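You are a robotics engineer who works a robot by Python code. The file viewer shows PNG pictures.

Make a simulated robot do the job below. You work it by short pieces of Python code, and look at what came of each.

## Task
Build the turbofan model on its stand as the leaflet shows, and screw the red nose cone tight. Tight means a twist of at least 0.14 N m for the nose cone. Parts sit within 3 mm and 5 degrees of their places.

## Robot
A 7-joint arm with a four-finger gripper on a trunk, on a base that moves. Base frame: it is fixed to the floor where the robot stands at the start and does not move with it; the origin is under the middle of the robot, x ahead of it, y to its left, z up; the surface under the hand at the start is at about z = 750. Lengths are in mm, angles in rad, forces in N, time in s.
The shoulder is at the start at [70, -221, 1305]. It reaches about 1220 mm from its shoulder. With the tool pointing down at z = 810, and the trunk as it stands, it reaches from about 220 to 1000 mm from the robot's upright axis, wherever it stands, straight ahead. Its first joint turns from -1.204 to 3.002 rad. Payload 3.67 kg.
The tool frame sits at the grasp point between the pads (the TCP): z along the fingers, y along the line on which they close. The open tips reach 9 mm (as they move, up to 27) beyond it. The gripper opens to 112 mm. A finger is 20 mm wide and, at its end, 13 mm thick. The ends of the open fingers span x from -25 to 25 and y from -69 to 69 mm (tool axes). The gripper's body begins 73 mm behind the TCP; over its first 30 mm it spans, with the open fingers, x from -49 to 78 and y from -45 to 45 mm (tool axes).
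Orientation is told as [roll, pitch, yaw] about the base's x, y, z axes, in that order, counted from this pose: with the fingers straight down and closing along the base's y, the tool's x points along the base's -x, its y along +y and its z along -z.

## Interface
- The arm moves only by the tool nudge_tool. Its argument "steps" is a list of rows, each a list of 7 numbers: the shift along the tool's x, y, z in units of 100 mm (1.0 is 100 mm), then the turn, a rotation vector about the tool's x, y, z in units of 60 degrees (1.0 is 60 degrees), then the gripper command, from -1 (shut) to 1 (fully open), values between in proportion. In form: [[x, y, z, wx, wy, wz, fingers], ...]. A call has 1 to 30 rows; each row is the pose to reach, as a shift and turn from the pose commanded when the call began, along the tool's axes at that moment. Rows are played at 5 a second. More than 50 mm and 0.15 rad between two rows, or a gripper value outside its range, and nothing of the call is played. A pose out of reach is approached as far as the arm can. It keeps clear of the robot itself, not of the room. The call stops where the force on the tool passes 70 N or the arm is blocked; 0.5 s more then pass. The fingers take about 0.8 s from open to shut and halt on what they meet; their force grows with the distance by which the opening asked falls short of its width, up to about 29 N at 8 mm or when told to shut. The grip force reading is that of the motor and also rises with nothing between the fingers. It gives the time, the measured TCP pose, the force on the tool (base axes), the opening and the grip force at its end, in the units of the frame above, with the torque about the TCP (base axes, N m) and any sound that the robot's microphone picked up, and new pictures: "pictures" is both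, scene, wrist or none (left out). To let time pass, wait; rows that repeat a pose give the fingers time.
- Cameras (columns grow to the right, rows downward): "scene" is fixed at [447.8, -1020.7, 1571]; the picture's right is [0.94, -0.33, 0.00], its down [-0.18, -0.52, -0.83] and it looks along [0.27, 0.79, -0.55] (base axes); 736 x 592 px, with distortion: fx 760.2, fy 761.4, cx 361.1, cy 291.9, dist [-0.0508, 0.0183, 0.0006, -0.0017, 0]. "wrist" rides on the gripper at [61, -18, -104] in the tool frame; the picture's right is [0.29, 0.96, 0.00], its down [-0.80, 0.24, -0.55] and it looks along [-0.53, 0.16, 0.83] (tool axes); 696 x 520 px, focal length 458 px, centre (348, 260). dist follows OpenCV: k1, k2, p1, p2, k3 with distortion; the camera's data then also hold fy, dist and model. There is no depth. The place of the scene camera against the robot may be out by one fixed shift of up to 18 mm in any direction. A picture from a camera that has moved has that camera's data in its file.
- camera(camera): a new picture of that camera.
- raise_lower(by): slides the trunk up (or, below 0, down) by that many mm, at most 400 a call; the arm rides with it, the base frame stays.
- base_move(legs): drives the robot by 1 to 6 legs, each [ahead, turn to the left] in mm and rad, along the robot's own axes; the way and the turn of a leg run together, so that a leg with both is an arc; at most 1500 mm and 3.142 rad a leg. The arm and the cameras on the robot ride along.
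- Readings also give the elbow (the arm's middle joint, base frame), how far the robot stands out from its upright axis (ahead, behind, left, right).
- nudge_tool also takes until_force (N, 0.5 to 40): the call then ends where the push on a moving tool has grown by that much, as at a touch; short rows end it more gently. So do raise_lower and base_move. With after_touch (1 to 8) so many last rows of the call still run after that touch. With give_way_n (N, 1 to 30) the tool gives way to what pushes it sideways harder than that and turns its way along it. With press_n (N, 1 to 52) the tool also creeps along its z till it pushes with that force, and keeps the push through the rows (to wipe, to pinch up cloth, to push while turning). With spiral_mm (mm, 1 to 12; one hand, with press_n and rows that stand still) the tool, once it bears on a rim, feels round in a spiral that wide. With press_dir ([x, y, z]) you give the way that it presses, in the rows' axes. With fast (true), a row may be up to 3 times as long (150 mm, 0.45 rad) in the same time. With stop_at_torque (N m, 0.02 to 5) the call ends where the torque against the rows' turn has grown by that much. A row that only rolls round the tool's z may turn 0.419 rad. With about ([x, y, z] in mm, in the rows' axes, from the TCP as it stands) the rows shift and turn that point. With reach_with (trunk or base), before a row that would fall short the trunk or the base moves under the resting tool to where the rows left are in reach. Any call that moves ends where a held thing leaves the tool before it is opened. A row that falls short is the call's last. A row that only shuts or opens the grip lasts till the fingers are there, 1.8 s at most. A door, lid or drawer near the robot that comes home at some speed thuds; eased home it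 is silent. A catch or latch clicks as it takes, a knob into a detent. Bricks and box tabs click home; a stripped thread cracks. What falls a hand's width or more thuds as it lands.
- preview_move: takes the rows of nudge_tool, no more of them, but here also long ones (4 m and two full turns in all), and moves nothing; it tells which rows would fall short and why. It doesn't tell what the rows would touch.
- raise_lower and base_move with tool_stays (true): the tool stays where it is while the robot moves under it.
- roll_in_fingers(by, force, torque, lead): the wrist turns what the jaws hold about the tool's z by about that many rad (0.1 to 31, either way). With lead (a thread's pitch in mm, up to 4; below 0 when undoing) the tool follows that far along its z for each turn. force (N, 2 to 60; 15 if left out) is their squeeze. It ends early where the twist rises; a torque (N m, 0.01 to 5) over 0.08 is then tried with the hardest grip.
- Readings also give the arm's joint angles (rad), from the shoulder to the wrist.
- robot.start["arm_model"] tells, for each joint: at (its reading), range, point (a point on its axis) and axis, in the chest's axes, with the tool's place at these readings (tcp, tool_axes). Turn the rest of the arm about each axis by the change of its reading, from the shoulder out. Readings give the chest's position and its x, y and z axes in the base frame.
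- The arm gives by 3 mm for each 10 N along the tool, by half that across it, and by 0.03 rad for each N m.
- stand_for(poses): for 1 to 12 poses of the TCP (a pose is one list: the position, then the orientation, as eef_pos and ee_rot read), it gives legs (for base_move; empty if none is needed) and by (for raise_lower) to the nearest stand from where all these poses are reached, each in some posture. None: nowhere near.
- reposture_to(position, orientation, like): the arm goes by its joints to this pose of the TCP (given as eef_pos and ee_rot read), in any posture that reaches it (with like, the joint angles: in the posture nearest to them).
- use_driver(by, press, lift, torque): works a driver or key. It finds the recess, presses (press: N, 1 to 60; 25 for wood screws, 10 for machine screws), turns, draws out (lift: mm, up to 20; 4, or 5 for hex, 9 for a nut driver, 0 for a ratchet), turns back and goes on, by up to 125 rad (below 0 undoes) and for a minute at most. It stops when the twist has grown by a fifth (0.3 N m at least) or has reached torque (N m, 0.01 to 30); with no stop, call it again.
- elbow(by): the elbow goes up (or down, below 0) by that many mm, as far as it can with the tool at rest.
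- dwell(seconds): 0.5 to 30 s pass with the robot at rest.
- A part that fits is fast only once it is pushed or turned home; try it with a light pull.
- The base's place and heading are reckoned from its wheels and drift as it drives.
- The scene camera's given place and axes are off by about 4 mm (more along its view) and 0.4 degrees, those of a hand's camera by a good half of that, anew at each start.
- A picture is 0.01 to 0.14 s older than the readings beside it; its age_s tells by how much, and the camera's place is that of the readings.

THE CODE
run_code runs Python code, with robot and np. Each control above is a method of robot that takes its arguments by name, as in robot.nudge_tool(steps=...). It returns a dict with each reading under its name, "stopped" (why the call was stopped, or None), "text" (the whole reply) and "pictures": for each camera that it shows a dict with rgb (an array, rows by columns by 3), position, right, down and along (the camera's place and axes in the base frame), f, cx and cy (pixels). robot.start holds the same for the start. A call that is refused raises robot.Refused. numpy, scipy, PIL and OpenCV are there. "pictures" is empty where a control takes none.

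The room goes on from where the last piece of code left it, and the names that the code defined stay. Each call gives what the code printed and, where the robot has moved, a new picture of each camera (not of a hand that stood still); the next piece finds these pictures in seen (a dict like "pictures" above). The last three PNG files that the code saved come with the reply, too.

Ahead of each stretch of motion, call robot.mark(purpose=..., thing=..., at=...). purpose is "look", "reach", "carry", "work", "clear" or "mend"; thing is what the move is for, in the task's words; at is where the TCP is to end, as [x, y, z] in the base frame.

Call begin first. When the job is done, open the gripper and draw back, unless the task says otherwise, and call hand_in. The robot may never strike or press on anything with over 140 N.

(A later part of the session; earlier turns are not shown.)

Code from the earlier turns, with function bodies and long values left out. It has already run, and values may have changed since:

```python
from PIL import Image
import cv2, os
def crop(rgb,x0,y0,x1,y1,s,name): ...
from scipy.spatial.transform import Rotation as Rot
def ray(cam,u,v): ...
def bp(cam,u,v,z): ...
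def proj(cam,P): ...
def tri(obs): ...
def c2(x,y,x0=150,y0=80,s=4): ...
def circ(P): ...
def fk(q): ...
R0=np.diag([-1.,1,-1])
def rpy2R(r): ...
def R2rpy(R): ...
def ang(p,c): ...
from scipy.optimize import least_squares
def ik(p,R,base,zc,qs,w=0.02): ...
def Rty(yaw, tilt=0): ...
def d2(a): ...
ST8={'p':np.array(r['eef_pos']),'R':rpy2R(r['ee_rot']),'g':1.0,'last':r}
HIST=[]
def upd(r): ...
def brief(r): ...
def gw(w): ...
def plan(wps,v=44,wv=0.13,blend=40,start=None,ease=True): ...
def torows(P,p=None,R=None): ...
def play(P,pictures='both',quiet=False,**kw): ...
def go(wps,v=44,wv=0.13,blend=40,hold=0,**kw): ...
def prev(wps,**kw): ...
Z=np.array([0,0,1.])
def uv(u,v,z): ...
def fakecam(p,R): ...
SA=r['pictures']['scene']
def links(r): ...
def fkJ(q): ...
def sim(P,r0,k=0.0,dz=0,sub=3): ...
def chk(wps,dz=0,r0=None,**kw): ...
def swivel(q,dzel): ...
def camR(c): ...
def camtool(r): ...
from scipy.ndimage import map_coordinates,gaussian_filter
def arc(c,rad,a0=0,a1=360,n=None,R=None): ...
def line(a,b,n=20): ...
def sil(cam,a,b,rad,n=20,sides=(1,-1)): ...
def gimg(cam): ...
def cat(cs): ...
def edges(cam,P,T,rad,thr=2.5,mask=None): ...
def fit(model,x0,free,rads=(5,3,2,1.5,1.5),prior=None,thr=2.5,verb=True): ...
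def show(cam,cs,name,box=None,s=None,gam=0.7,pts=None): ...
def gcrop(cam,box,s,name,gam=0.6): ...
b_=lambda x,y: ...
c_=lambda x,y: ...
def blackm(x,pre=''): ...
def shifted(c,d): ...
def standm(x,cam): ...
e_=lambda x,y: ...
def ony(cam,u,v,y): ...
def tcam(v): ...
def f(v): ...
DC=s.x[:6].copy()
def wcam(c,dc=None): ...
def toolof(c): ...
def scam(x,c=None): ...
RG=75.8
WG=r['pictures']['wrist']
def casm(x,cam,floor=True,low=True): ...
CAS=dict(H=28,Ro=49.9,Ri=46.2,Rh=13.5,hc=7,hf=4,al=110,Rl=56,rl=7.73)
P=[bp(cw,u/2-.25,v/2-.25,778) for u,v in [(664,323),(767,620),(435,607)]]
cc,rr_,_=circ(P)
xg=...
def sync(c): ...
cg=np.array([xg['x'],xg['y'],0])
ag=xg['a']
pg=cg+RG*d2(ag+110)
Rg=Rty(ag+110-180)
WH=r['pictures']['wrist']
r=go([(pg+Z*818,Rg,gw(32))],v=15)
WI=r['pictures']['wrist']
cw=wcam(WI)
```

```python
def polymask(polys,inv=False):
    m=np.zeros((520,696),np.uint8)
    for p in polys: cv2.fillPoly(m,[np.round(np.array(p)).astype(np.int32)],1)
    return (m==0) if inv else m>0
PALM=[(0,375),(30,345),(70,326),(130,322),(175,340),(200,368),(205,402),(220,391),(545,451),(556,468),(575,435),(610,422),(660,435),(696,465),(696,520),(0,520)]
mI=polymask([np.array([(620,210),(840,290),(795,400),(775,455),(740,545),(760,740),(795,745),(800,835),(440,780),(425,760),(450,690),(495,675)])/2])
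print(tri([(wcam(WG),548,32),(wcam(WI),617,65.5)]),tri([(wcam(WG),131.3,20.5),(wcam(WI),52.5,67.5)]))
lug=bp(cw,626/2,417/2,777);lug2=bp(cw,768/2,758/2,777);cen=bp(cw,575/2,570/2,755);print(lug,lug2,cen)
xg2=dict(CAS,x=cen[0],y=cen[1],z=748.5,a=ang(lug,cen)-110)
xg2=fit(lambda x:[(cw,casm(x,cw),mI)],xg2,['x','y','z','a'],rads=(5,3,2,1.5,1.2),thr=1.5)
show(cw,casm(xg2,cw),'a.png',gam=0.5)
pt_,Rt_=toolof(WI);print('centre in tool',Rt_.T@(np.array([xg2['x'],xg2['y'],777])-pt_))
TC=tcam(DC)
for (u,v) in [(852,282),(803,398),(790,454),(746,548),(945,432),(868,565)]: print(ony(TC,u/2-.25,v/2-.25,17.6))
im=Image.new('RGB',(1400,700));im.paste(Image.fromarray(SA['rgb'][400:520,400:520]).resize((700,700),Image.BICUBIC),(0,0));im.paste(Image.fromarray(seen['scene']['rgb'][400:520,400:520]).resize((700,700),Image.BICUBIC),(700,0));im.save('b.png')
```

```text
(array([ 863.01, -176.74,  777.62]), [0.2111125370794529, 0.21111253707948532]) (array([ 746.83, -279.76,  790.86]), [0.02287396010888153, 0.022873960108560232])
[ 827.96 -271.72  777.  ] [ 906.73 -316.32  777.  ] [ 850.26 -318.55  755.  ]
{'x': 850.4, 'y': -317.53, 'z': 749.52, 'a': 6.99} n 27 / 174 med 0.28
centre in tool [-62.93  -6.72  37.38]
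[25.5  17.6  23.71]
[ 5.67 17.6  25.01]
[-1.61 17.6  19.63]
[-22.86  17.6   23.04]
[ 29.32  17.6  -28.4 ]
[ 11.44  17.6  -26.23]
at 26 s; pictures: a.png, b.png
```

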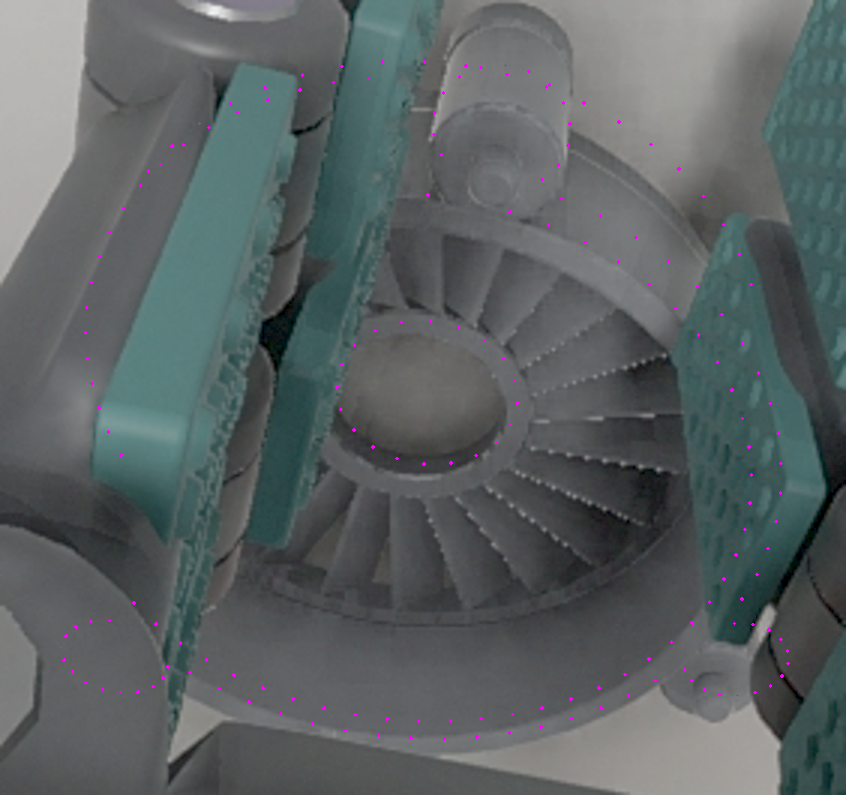

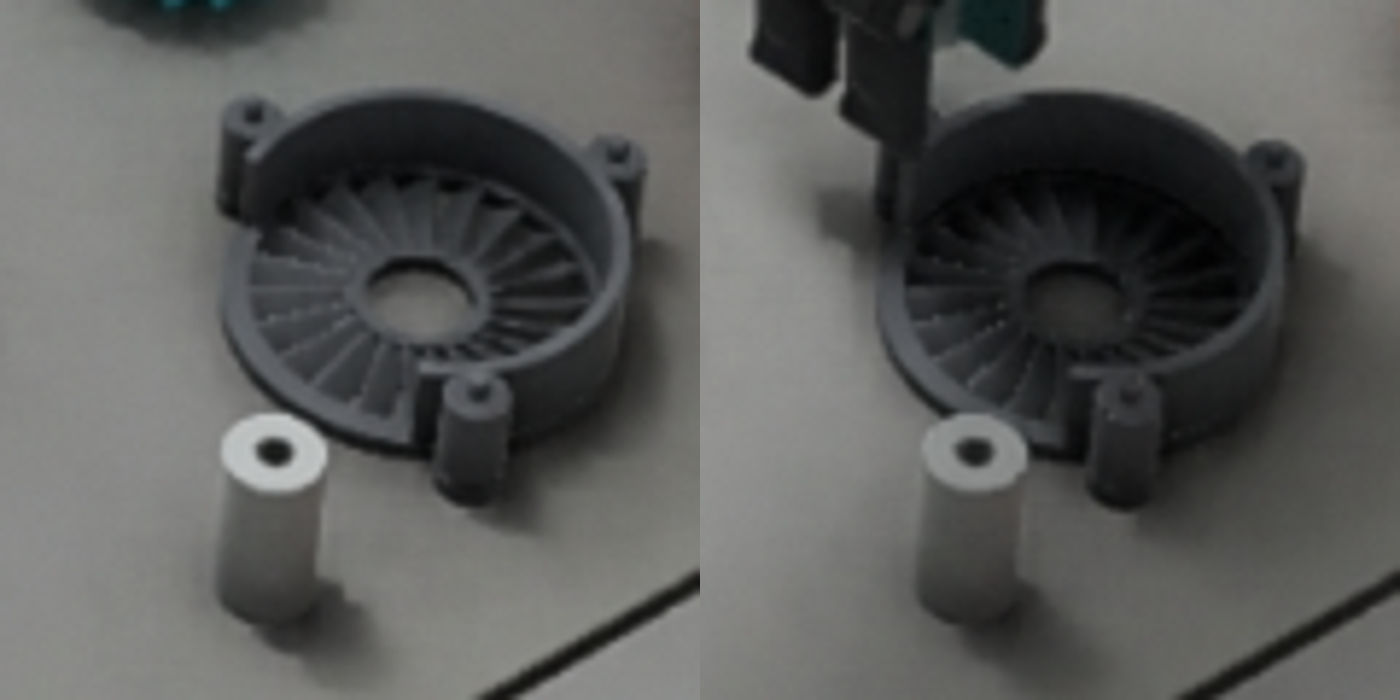

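```python
for h in HIST[-5:]: print(h['time'],h['chest position'],h['chest axes'][2],h['robot x, y, heading'],h['trunk travel left (down, up)'],h['eef_pos'],links(h)[-1])
xg2=dict(CAS,x=851.3,y=-322.7,z=748.5,a=5.5)
xg2=fit(lambda x:[(cw,casm(x,cw),mI)],xg2,['x','y','z','a'],rads=(4,3,2,1.5,1.2),thr=1.2)
show(cw,casm(xg2,cw),'a.png',gam=0.5)
print('centre in tool',Rt_.T@(np.array([xg2['x'],xg2['y'],777])-pt_))
for p in plan([(pg+Z*820,Rg,gw(36)),(pg+Z*781,Rg,gw(32))],v=25,start=(*toolof(WG),1)): print(p[0],(p[2]+1)*56)
```

```text
17.6 [223.9, 144.3, 1124.5] [0.0008, -0.0005, 1.0] [228.6, 144.9, 0.401] [-572.0, 268.0] [852.0, 282.9, 999.0] [852.73 282.58 999.08]
21.0 [223.2, 145.5, 1122.7] [0.0005, -0.0005, 1.0] [228.6, 144.8, 0.401] [-572.0, 268.0] [975.9, -90.3, 986.2] [975.29 -89.6  986.36]
23.7 [224.6, 144.2, 1122.0] [0.0005, -0.0004, 1.0] [228.6, 144.9, 0.401] [-572.0, 268.0] [831.4, -259.2, 870.3] [ 831.71 -258.29  870.82]
25.2 [221.0, 145.9, 1126.3] [-0.0033, 0.0013, 1.0] [228.5, 144.8, 0.401] [-572.0, 268.0] [828.8, -255.8, 805.4] [ 829.48 -255.86  804.17]
26.5 [223.4, 144.1, 1126.3] [0.0003, -0.0007, 1.0] [228.6, 144.9, 0.401] [-573.0, 267.0] [828.5, -255.6, 815.2] [ 828.23 -255.64  814.89]
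{'x': 851.36, 'y': -322.01, 'z': 749.23, 'a': 5.44} n 66 / 174 med 0.18
centre in tool [-67.39  -7.79  37.39]
[ 831.48 -258.39  857.13] 91.98385982370608
[ 830.3  -257.14  832.99] 55.59087768498986
[ 829.67 -256.48  808.83] 34.85415523313695
[ 829.62 -256.43  790.68] 32.99274964630851
[ 829.62 -256.43  781.  ] 32.0
at 26 s; pictures: a.png
```

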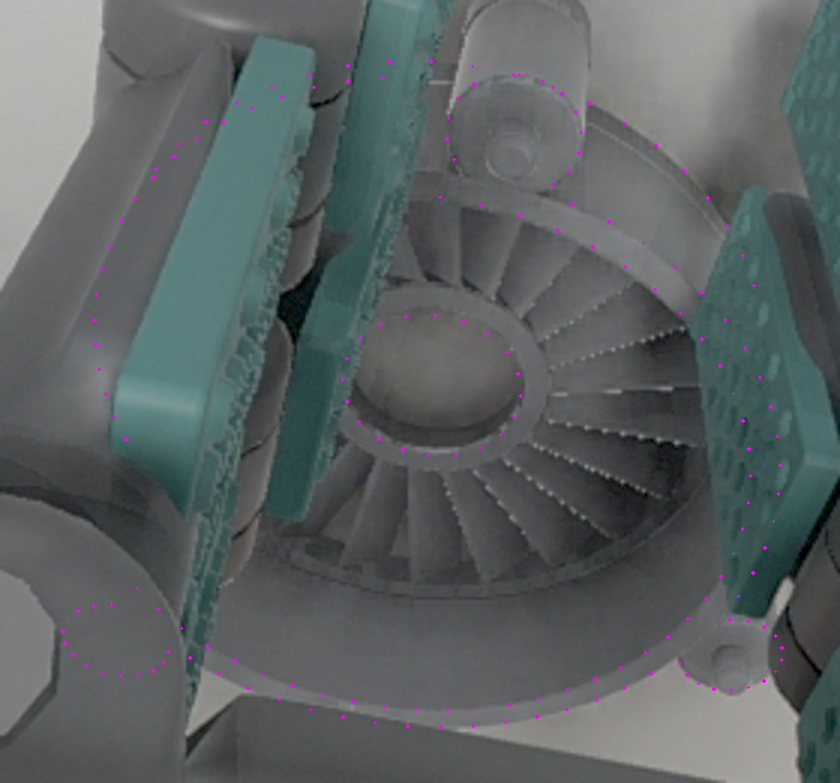

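```python
sync(WI)
cg=np.array([xg2['x'],xg2['y'],0]);ag=xg2['a'];pg=cg+RG*d2(ag+110);Rg=Rty(ag+110-180)
robot.mark(purpose="reach",thing="first grey casing",at=(pg+Z*781).tolist())
r=go([(pg+Z*812,Rg,gw(32)),(pg+Z*781,Rg,gw(32))],v=5,blend=3,until_force=4);WJ=r['pictures']['wrist']
cw=wcam(WJ);show(cw,casm(xg2,cw),'a.png',box=(100,80,600,460),s=3,gam=0.6)
print(toolof(WJ)[0]-pg,np.degrees(R2rpy(toolof(WJ)[1])))
```

```text
t 28.8 p [818.5, -252.2, 781.7] rot [-0.001, 0.0, -1.126] F [-0.6, -0.5, 0.5] T [0.0, -0.02, 0.01] w 32.1 ff 0.1 q [2.206, 2.018, 0.855, 2.224, -1.855, -1.628, 1.82] stop None
   > joints allow a turn about the tool's z of: [1.222, -4.887]
   > stops so far: 1
[ -0.41   1.05 780.57] [ -0.04  -0.08 -64.48]
at 29 s; pictures: scene, wrist, a.png
```

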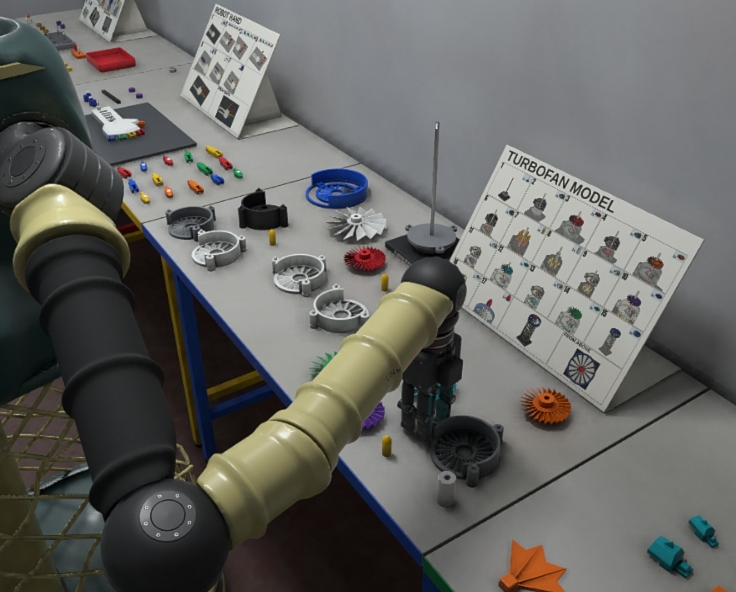

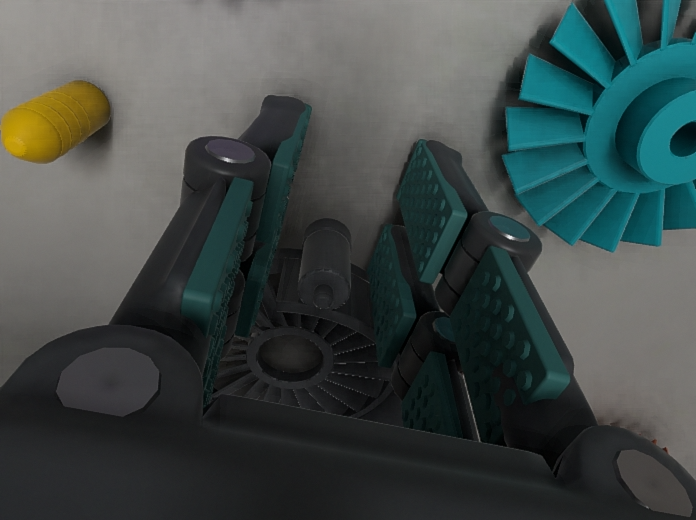

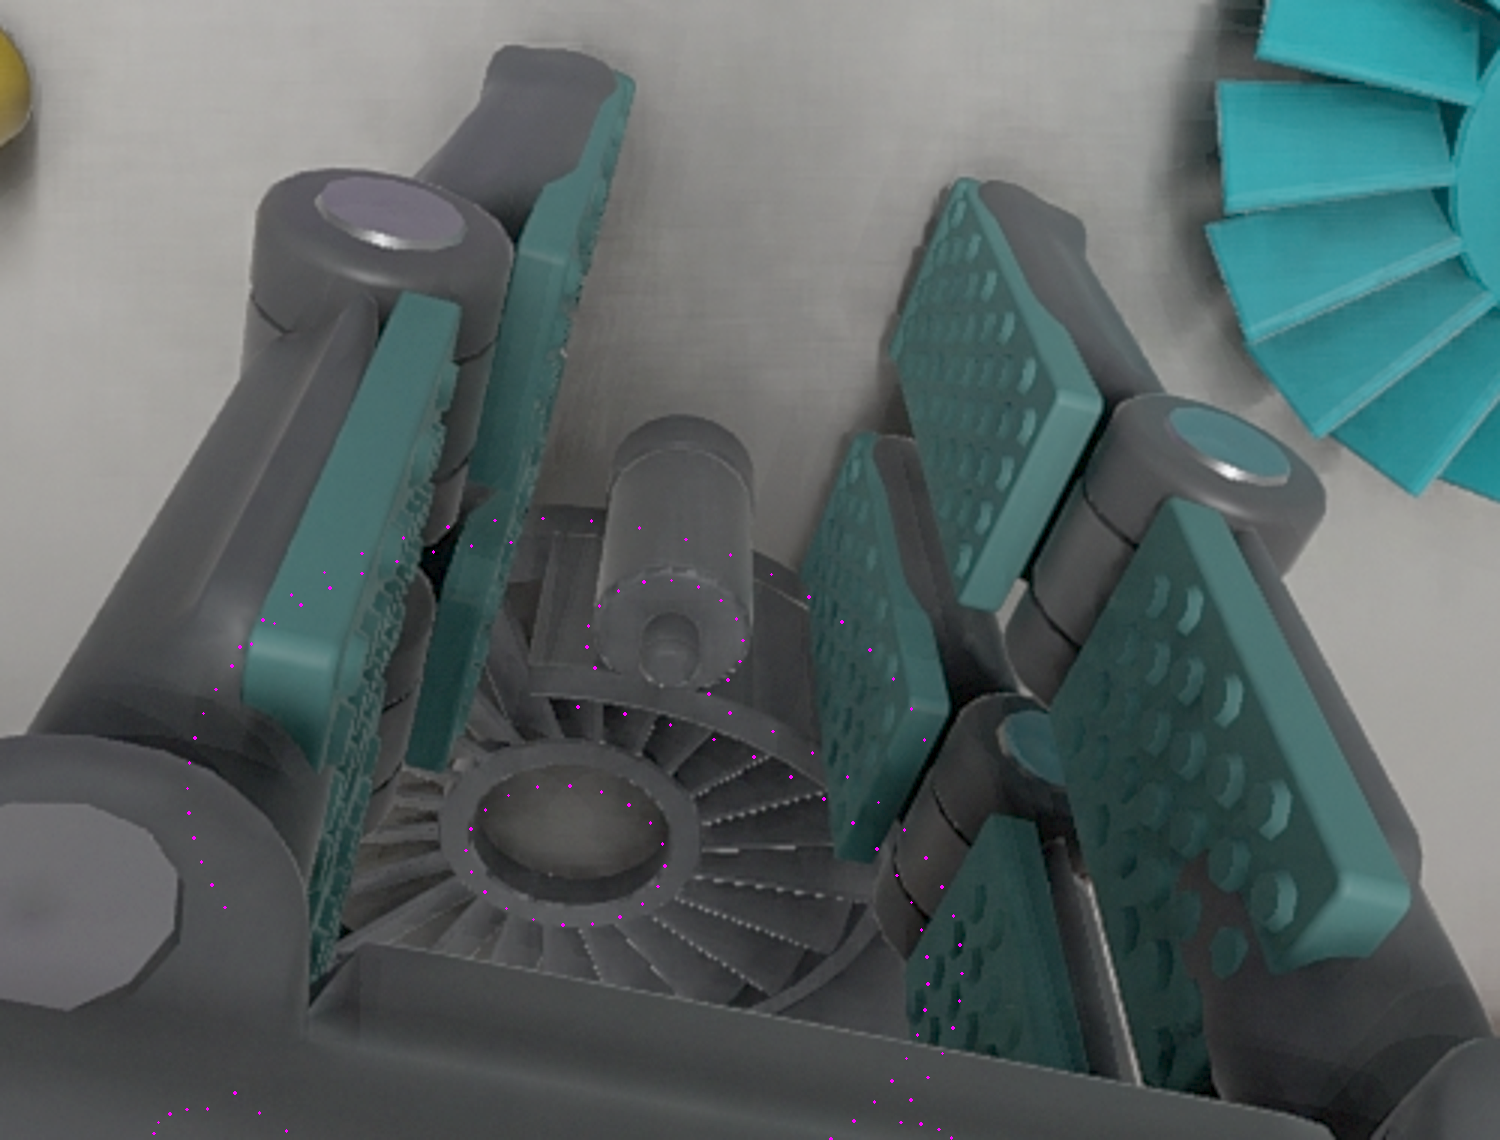

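```python
def casm(x,cam,floor=True,low=True,lugsil=True):
    Rp=Rot.from_rotvec(np.radians([x.get('rx',0),x.get('ry',0),0])).as_matrix()
    c=np.array([x['x'],x['y'],x['z']]);a=x['a'];H=Z*x['H']
    w=Rp.T@(np.array(cam['position'])-c);aw=np.degrees(np.arctan2(w[1],w[0]));D=np.hypot(w[0],w[1])
    cs=[arc(H,x['Ro'],a-100,a-12,22),arc(H,x['Ro'],a+12,a+100,22),arc(H,x['Ri'],a-122,a+122,70)]
    if floor: cs+=[arc(Z*x['hc'],x['Rh'],n=30),arc(Z*x['hc'],x['Rr'],n=30),arc(Z*0,x['Rh'],aw+130,aw+230,10),arc(Z*x['hf'],x['Ro'],a+128,a+232,26)]
    if low and D>60:
        h=np.degrees(np.arccos(50/D))*0.9;P,T=arc(Z*0,x['Ro'],aw-h,aw+h,30)
        ok=np.ones(len(P),bool)
        for k in(0,1,-1): ok&=np.linalg.norm(P-50*d2(a+k*x['al']),axis=1)>10
        cs.append((P[ok],T[ok]))
    for k in(0,1,-1):
        b=a+k*x['al'];L=x['Rl']*d2(b);cs.append(arc(H+L,x['rl'],b-130,b+130,18))
        if lugsil and (w-L)[:2]@d2(b)[:2]>0.85*np.linalg.norm((w-L)[:2]) or (lugsil=='all'):
            al=np.degrees(np.arctan2(*(w-L)[1::-1]));cs.append(arc(L,x['rl'],al-70,al+70,10));cs+=sil({'position':w},L+Z*3,L+H-Z*3,x['rl'],5)
    return [(P@Rp.T+c,T@Rp.T) for P,T in cs]
mJ=polymask([np.array([(640,80),(950,170),(885,350),(850,430),(800,590),(830,860),(880,880),(900,960),(900,1020),(370,935),(345,935),(400,780),(450,775),(560,400)])/3+[100,80]])
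cG,cI,cJ=wcam(WG),wcam(WI),wcam(WJ)
def sub(x,s): 
    y=dict(x);y.update({k:x[k+s] for k in 'xyza'});return y
X=dict(CAS,Rr=17.3,Rh=13.5,hc=8,x1=xg['x'],y1=xg['y'],z1=748.5,a1=xg['a'],x2=xg2['x'],y2=xg2['y'],z2=748.8,a2=xg2['a'],x3=xg2['x']-0.5,y3=xg2['y']+1,z3=749,a3=xg2['a'])
def casmF(x,cam,x0):  # fixed point counts during a fit
    return casm(x,cam)
def fit(model,x0,free,rads=(5,3,2,1.5,1.5),prior=None,thr=2.0,verb=True):
    x=dict(x0);prior=prior or {}
    for rad in rads:
        FR['on']=False;FR['log']=[];M=model(x);FR['on']=True
        obs=[edges(m[0],*cat(m[1]),rad,thr,m[2] if len(m)>2 else None) for m in M]
        def f(v):
            y=dict(x);y.update(zip(free,v));FR['i']=0
            return np.concatenate([((proj(m[0],cat(m[1])[0])-e)*n).sum(1)[ok] for m,(e,n,ok) in zip(model(y),obs)]+[[0.4*(y[k]-mu)/sg for k,(mu,sg) in prior.items()]])
        try: s=least_squares(f,[x[k] for k in free],loss='cauchy',f_scale=max(0.4,rad/4),max_nfev=15)
        finally: FR['on']=False
        x.update(zip(free,map(float,s.x)))
    if verb:
        try: sd=np.sqrt(np.diag(np.linalg.inv(s.jac.T@s.jac)))*0.4
        except Exception: sd=np.zeros(len(free))
        print({k:(round(x[k],2),round(float(e),2)) for k,e in zip(free,sd)},'n',len(s.fun),'/',sum(len(o[2]) for o in obs),'med',np.median(np.abs(s.fun)).round(2))
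    return x
FR={'on':False,'log':[],'i':0}
def frz(v):
    if FR['on']: FR['i']+=1;return FR['log'][FR['i']-1]
    FR['log'].append(v);return v
def casm(x,cam,floor=True,low=True):
    Rp=Rot.from_rotvec(np.radians([x.get('rx',0),x.get('ry',0),0])).as_matrix()
    c=np.array([x['x'],x['y'],x['z']]);a=x['a'];H=Z*x['H']
    w=Rp.T@(np.array(cam['position'])-c);aw=np.degrees(np.arctan2(w[1],w[0]));D=np.hypot(w[0],w[1])
    cs=[arc(H,x['Ro'],a-100,a-12,22),arc(H,x['Ro'],a+12,a+100,22),arc(H,x['Ri'],a-122,a+122,70)]
    if floor: cs+=[arc(Z*x['hc'],x['Rh'],n=30),arc(Z*x['hc'],x['Rr'],n=30),arc(Z*0,x['Rh'],aw+130,aw+230,10),arc(Z*x['hf'],x['Ro'],a+128,a+232,26)]
    if low and frz(D>60):
        h=np.degrees(np.arccos(50/D))*0.9;P,T=arc(Z*0,x['Ro'],aw-h,aw+h,30)
        ok=np.ones(len(P),bool)
        for k in(0,1,-1): ok&=np.linalg.norm(P-50*d2(a+k*x['al']),axis=1)>10
        ok=frz(ok);cs.append((P[ok],T[ok]))
    for k in(0,1,-1):
        b=a+k*x['al'];L=x['Rl']*d2(b);cs.append(arc(H+L,x['rl'],b-130,b+130,18))
        if frz((w-L)[:2]@d2(b)[:2]>0.85*np.linalg.norm((w-L)[:2])):
            al=np.degrees(np.arctan2(*(w-L)[1::-1]));cs.append(arc(L,x['rl'],al-70,al+70,10));cs+=sil({'position':w},L+Z*3,L+H-Z*3,x['rl'],5)
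    return [(P@Rp.T+c,T@Rp.T) for P,T in cs]
mod=lambda x:[(cG,casm(sub(x,'1'),cG)),(cI,casm(sub(x,'2'),cI),mI),(cJ,casm(sub(x,'3'),cJ),mJ)]
pf=[k+s for s in '123' for k in 'xyza']
X=fit(mod,X,pf+['hc'],rads=(4,3,2),thr=1.2)
X=fit(mod,X,pf+['hc','H','Rh','Rr','hf','rl','Ri'],rads=(2,1.5,1.2),thr=1.2)
show(cJ,casm(sub(X,'3'),cJ),'a.png',box=(200,200,420,430),gam=0.5);show(cG,casm(sub(X,'1'),cG),'b.png',gam=0.5)
pt_,Rt_=toolof(WJ);x3=sub(X,'3');print('lug in tool',Rt_.T@(np.array([x3['x'],x3['y'],x3['z']])+56*d2(x3['a']+110)-pt_))
```

```text
{'x1': (862.39, 0.05), 'y1': (-324.44, 0.06), 'z1': (748.82, 0.1), 'a1': (5.83, 0.06), 'x2': (851.32, 0.09), 'y2': (-321.96, 0.08), 'z2': (749.26, 0.11), 'a2': (5.32, 0.08), 'x3': (848.74, 0.12), 'y3': (-317.47, 0.14), 'z3': (754.21, 0.21), 'a3': (5.54, 0.11), 'hc': (5.08, 0.08)} n 570 / 926 med 0.33
{'x1': (862.4, 0.05), 'y1': (-324.41, 0.07), 'z1': (748.62, 0.18), 'a1': (5.9, 0.07), 'x2': (851.25, 0.11), 'y2': (-322.12, 0.11), 'z2': (748.98, 0.21), 'a2': (5.32, 0.1), 'x3': (849.29, 0.13), 'y3': (-317.83, 0.18), 'z3': (752.91, 0.29), 'a3': (5.72, 0.09), 'hc': (5.08, 0.11), 'H': (28.87, 0.11), 'Rh': (13.3, 0.05), 'Rr': (17.64, 0.05), 'hf': (5.35, 0.22), 'rl': (7.67, 0.03), 'Ri': (45.85, 0.04)} n 536 / 926 med 0.25
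lug in tool [-16.21  -0.42  27.69]
at 29 s; pictures: a.png, b.png
```

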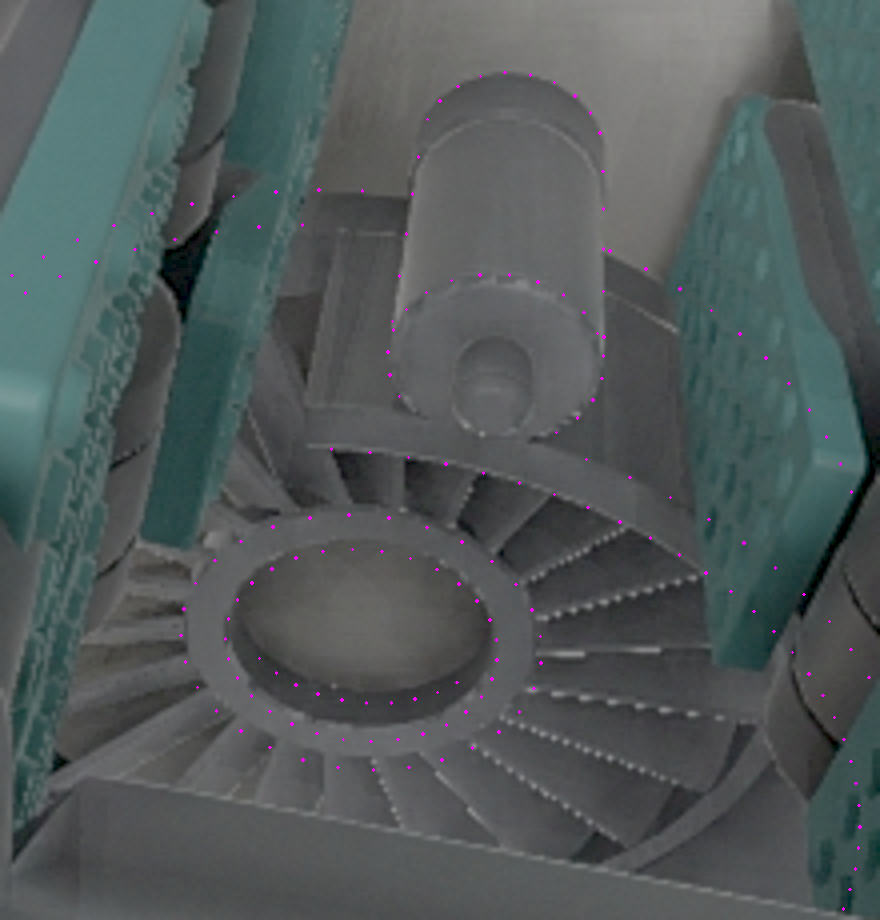

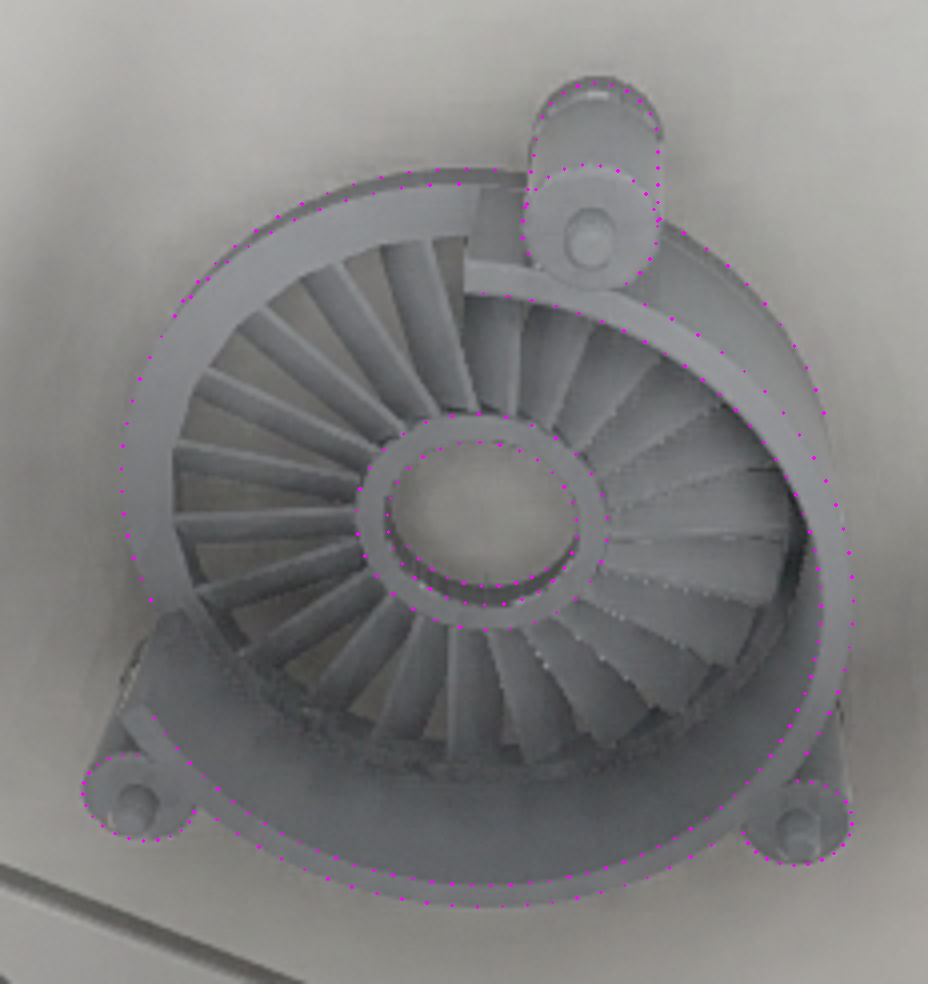

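```python
_GG={}
def grads(cam):
    k=id(cam['rgb'])
    if k not in _GG:
        g=gaussian_filter(gimg(cam),(0.6,0.6,0));_GG[k]=(cam['rgb'],np.gradient(g,axis=1),np.gradient(g,axis=0))
    return _GG[k][1:]
def score(M):
    S=0
    for m in M:
        cam=m[0];P,T=cat(m[1]);gx,gy=grads(cam);x=proj(cam,P);t=proj(cam,P+0.1*T)-x;t/=np.linalg.norm(t,axis=1)[:,None]+1e-12
        H,Wd=gx.shape[:2];ok=(x[:,0]>1)&(x[:,0]<Wd-2)&(x[:,1]>1)&(x[:,1]<H-2)
        i=np.clip(np.round(x[:,1]).astype(int),0,H-1);j=np.clip(np.round(x[:,0]).astype(int),0,Wd-1)
        if len(m)>2: ok&=m[2][i,j]
        gn=np.linalg.norm(-gx[i,j]*t[:,1:2]+gy[i,j]*t[:,0:1],axis=1);gt=np.linalg.norm(gx[i,j]*t[:,0:1]+gy[i,j]*t[:,1:2],axis=1)
        S+=(np.sqrt(np.clip(gn-gt,0,12))*ok).sum()
    return S
import itertools
def search(model,x0,grid,top=1):
    ks=list(grid);res=[]
    for v in itertools.product(*[grid[k] for k in ks]):
        y=dict(x0);y.update({k:x0[k]+float(d) for k,d in zip(ks,v)});FR['log']=[];res.append((score(model(y)),y))
    res.sort(key=lambda a:-a[0]);print('search',[(round(s),[round(y[k]-x0[k],1) for k in ks]) for s,y in res[:3]]);return res[0][1]
CAS=dict(H=28.5,Ro=50,Ri=45.9,Rh=13.5,Rr=17.5,hc=5,hf=5,al=110,Rl=56,rl=7.7)
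mod=lambda x:[(cJ,casm(x,cJ),mJ)]
x3=dict(CAS,x=851.3,y=-322,z=749,a=5.3)
x3=search(mod,x3,{'x':np.arange(-4,4.1,.5),'y':np.arange(-4,6.1,.5),'z':[-2,-1,0,1,2],'a':[-2,0,2]})
x3=fit(mod,x3,list('xyza'),rads=(2,1.5,1.2),thr=1.2)
show(cJ,casm(x3,cJ),'a.png',box=(200,200,420,430),gam=0.5)
print('lug in tool',Rt_.T@(np.array([x3['x'],x3['y'],x3['z']])+56*d2(x3['a']+110)-pt_))
```

```text
search [(265, [0.0, 0.5, -1.0, 0.0]), (265, [-1.0, 2.0, 0.0, 0.0]), (264, [0.5, 0.0, -2.0, 0.0])]
{'x': (851.7, 0.11), 'y': (-322.03, 0.15), 'z': (746.82, 0.2), 'a': (5.58, 0.07)} n 101 / 309 med 0.29
lug in tool [-21.04   0.08  33.78]
at 29 s; pictures: a.png
```

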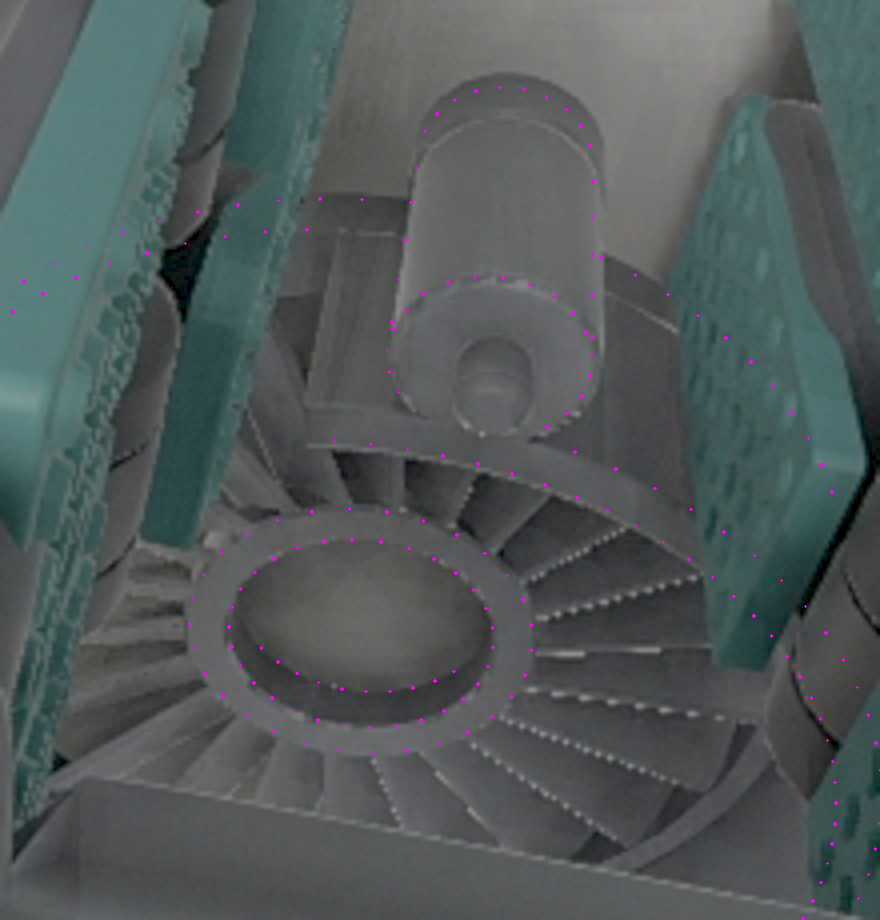

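```python
def casm(x,cam,floor=True,low=True):
    Rp=Rot.from_rotvec(np.radians([x.get('rx',0),x.get('ry',0),0])).as_matrix()
    c=np.array([x['x'],x['y'],x['z']]);a=x['a'];H=Z*x['H']
    w=Rp.T@(np.array(cam['position'])-c);aw=np.degrees(np.arctan2(w[1],w[0]));D=np.hypot(w[0],w[1])
    cs=[arc(H,x['Ro'],a-100,a-12,22),arc(H,x['Ro'],a+12,a+100,22),arc(H,x['Ri'],a-122,a+122,70)]
    if floor:
        cs+=[arc(Z*x['hc'],x['Rh'],n=30),arc(Z*0,x['Rh'],aw+130,aw+230,10),arc(Z*x['hf'],x['Ro'],a+128,a+232,26)]
        if x['Rr']: cs.append(arc(Z*x['hc'],x['Rr'],n=30))
        else:
            cs.append(arc(Z*x['hc'],x['Rf'],a+130,a+230,20))
            for k in range(0,360,60): cs.append(arc(Z*x['hc']+x['Rp']*d2(a+k),x['rp'],n=14))
    if low and frz(D>60):
        h=np.degrees(np.arccos(50/D))*0.9;P,T=arc(Z*0,x['Ro'],aw-h,aw+h,30)
        ok=np.ones(len(P),bool)
        for k in(0,1,-1): ok&=np.linalg.norm(P-50*d2(a+k*x['al']),axis=1)>10
        ok=frz(ok);cs.append((P[ok],T[ok]))
    for k in(0,1,-1):
        b=a+k*x['al'];L=x['Rl']*d2(b);cs.append(arc(H+L,x['rl'],b-130,b+130,18))
        if frz((w-L)[:2]@d2(b)[:2]>0.85*np.linalg.norm((w-L)[:2])):
            al=np.degrees(np.arctan2(*(w-L)[1::-1]));cs.append(arc(L,8.5,al-70,al+70,10));cs+=sil({'position':w},L+Z*8,L+H-Z*3,x['rl'],5)
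    return [(P@Rp.T+c,T@Rp.T) for P,T in cs]
x3=fit(mod,x3,list('xyza'),rads=(2,1.5,1.2),thr=1.2)
x3=fit(mod,x3,list('xyza')+['H','hc','hf'],rads=(1.5,1.2),thr=1.2)
def grip(w,n=1,**kw):
    g=-1.0 if w is None else gw(w)
    r=robot.nudge_tool(steps=[[0,0,0,0,0,0,g]]*n,**kw);upd(r);ST8['g']=g;brief(r);return r
sync(WJ)
r=grip(None,pictures='wrist');WK=r['pictures']['wrist']
sync(WK)
robot.mark(purpose="carry",thing="first grey casing",at=(ST8['p']+Z*70).tolist())
r=go([(ST8['p']+Z*70,None,None)],v=20);WL=r['pictures']['wrist']
gcrop(WK,(200,80,480,440),3,'a.png');gcrop(WL,(200,80,480,440),3,'b.png')
```

```text
{'x': (851.29, 0.11), 'y': (-321.45, 0.15), 'z': (747.45, 0.2), 'a': (5.48, 0.07)} n 117 / 309 med 0.35
code35:14: RuntimeWarning: invalid value encountered in arccos
  h=np.degrees(np.arccos(50/D))*0.9;P,T=arc(Z*0,x['Ro'],aw-h,aw+h,30)
{'x': (851.02, 0.0), 'y': (-321.07, 0.0), 'z': (747.76, 0.0), 'a': (5.45, 0.0), 'H': (28.95, 0.0), 'hc': (5.18, 0.0), 'hf': (5.0, 0.0)} n 121 / 309 med 0.32
t 29.3 p [819.9, -250.3, 780.2] rot [-0.001, 0.0, -1.126] F [-0.3, 0.0, 0.2] T [0.05, -0.02, 0.02] w 15.7 ff 28.7 q [2.206, 2.016, 0.853, 2.224, -1.855, -1.627, 1.822] stop None
   > mean force: [-0.01, 0.2, -0.06]
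   > joints allow a turn about the tool's z of: [1.222, -4.887]
   > stops so far: 1
t 30.7 p [819.4, -251.4, 850.9] rot [-0.001, 0.0, -1.126] F [-0.2, -0.4, 1.2] T [0.02, -0.01, -0.01] w 15.7 ff 29.0 q [2.239, 2.007, 0.977, 2.25, -1.761, -1.759, 1.834] stop None
   > joints allow a turn about the tool's z of: [1.222, -4.712]
   > stops so far: 1
at 31 s; pictures: scene, wrist, a.png, b.png
```

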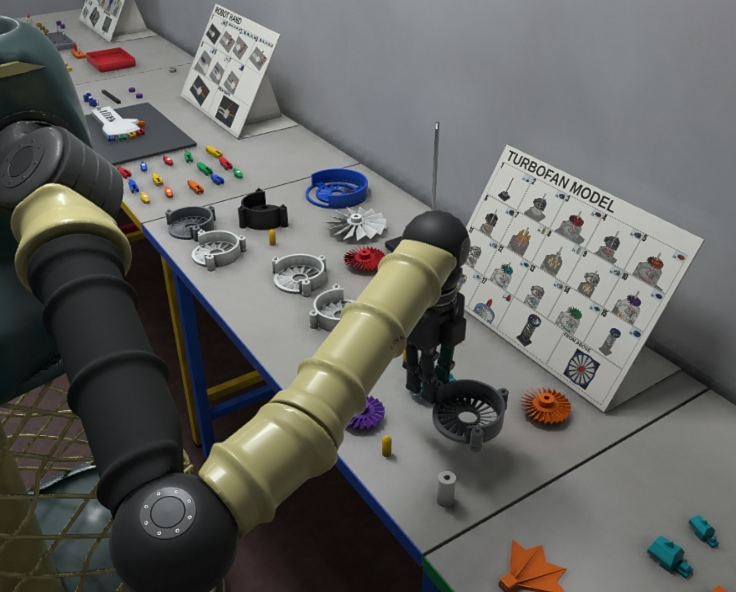

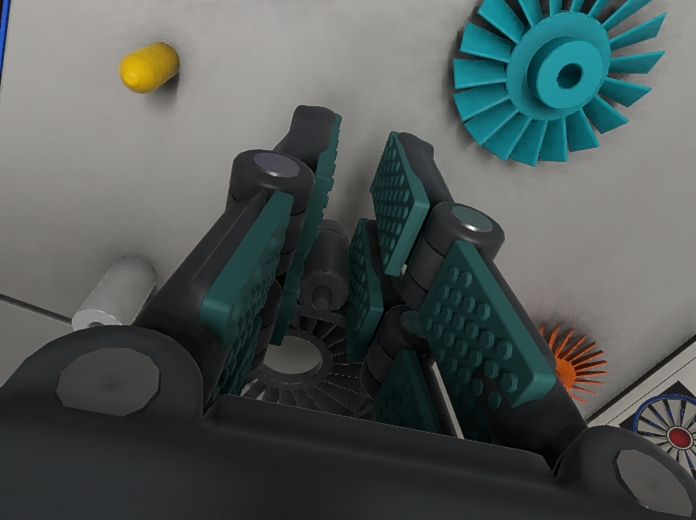

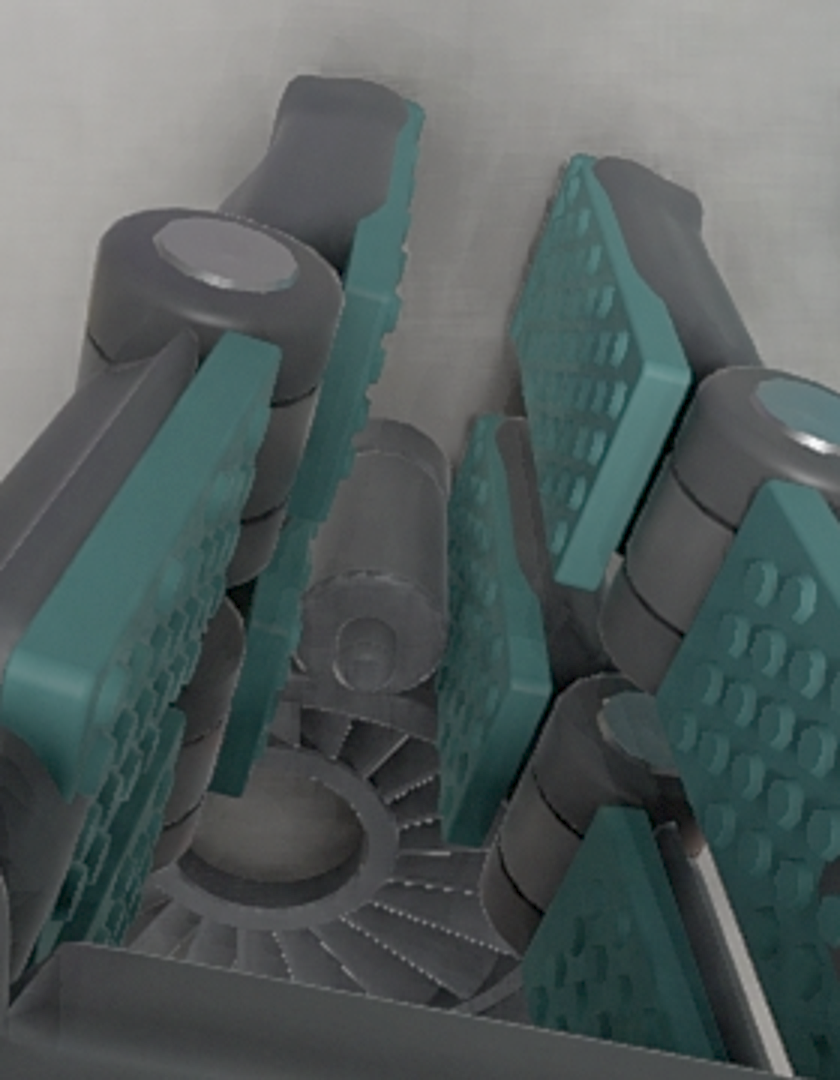

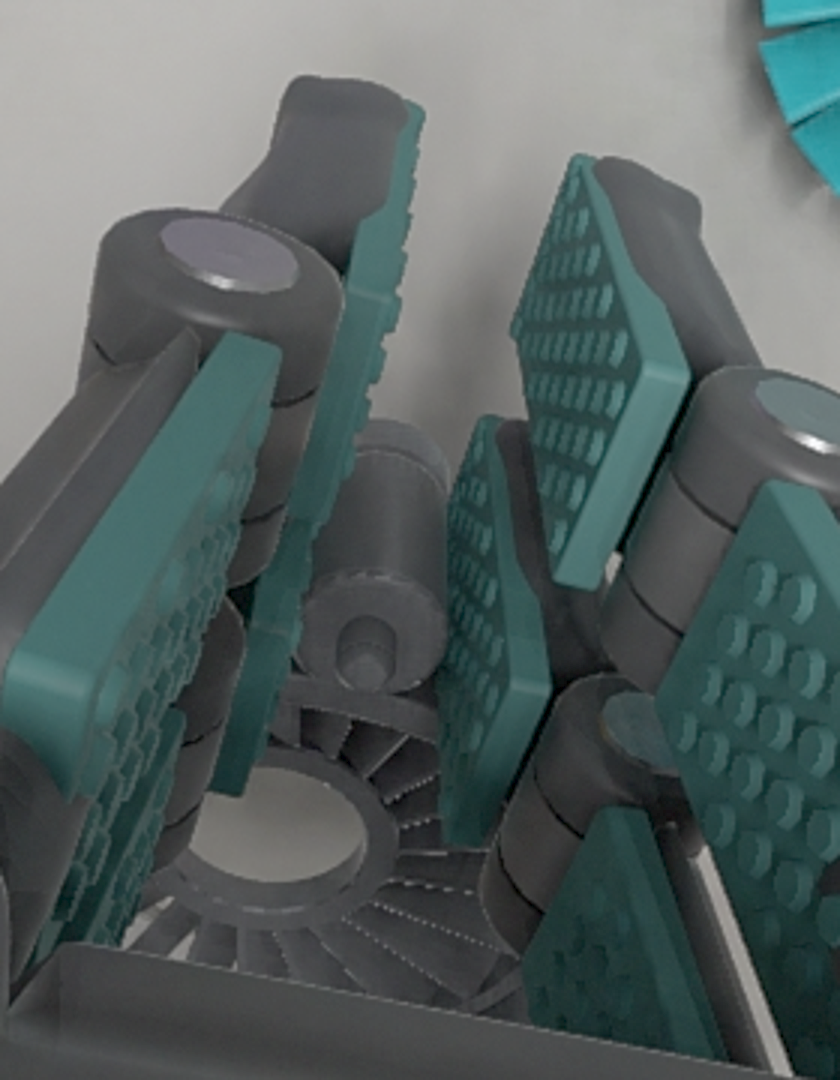

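```python
for c,h in zip((WJ,WK,WL),HIST[-3:]): print(toolof(c)[0],np.degrees(R2rpy(toolof(c)[1])),h['eef_pos'],links(h)[-1])
print(toolof(seen['wrist'])[0])
# virtual camera: the tool upright at the origin with yaw 0
def vcam(c,R=None):
    R=R0 if R is None else R;t=tcam(DC);M=R@camR(t)
    return dict(rgb=c['rgb'],position=R@t['position'],right=M[:,0],down=M[:,1],along=M[:,2],f=458.,cx=348.,cy=260.)
mK=polymask([np.array([(430,110),(570,150),(505,330),(470,420),(440,560),(435,840),(480,850),(475,930),(520,960),(520,1015),(130,945),(190,875),(215,802),(248,802),(305,650),(315,520),(360,430)])/3+[200,80]])
def inhand(c,x0,mask,free=('x','y','z','a'),srch=True,prior=None):
    cv=vcam(c);mod=lambda x:[(cv,casm(x,cv),mask)]
    x=search(mod,x0,{'x':np.arange(-2,2.1,.5),'y':np.arange(-2,2.1,.5),'z':[-2,-1,0,1,2],'a':[-1,0,1]}) if srch else x0
    x=fit(mod,x,list(free),rads=(2,1.5,1.2),thr=1.2,prior=prior);return x,cv
CAS.update(H=28.8)
x0=dict(CAS,x=76,y=0,z=-32.5,a=70,rx=0,ry=0)
for c in (WK,WL):
    xh,cv=inhand(c,x0,mK);print(np.array([xh['x'],xh['y'],0])+56*d2(xh['a']+110))
    xh2=fit(lambda x:[(cv,casm(x,cv),mK)],xh,list('xyza')+['rx','ry'],rads=(1.5,1.2),thr=1.2)
show(cv,casm(xh,cv),'a.png',box=(230,200,400,430),gam=0.5)
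```

```text
[ 818.38 -252.52  780.57] [ -0.04  -0.08 -64.48] [818.5, -252.2, 781.7] [ 818.53 -251.24  783.09]
[ 819.68 -252.07  780.93] [ -0.04   0.05 -64.45] [819.9, -250.3, 780.2] [ 818.56 -250.62  782.73]
[ 819.49 -252.65  852.06] [ -0.02   0.03 -64.52] [819.4, -251.4, 850.9] [ 818.8  -250.1   850.75]
[ 819.49 -252.65  852.06]
search [(177, [-0.5, -0.5, 1.0, 0.0]), (174, [0.5, -0.5, 0.0, 0.0]), (169, [-0.5, -1.0, 1.0, 0.0])]
{'x': (76.07, 0.17), 'y': (-0.82, 0.1), 'z': (-32.16, 0.21), 'a': (69.56, 0.12)} n 69 / 309 med 0.27
[20.07 -0.39  0.  ]
{'x': (75.76, 0.25), 'y': (-0.9, 0.11), 'z': (-31.89, 0.26), 'a': (69.5, 0.18), 'rx': (0.21, 0.33), 'ry': (0.21, 0.09)} n 67 / 309 med 0.26
search [(163, [1.5, 0.0, -1.0, 0.0]), (163, [0.0, -0.5, 1.0, 0.0]), (161, [0.5, 0.0, 0.0, 0.0])]
{'x': (76.47, 0.28), 'y': (-0.29, 0.11), 'z': (-32.66, 0.3), 'a': (69.46, 0.13)} n 59 / 309 med 0.32
[20.48  0.23  0.  ]
{'x': (76.11, 0.27), 'y': (-0.5, 0.09), 'z': (-32.28, 0.27), 'a': (69.55, 0.13), 'rx': (-1.05, 0.33), 'ry': (0.07, 0.11)} n 62 / 308 med 0.22
at 31 s; pictures: a.png
```

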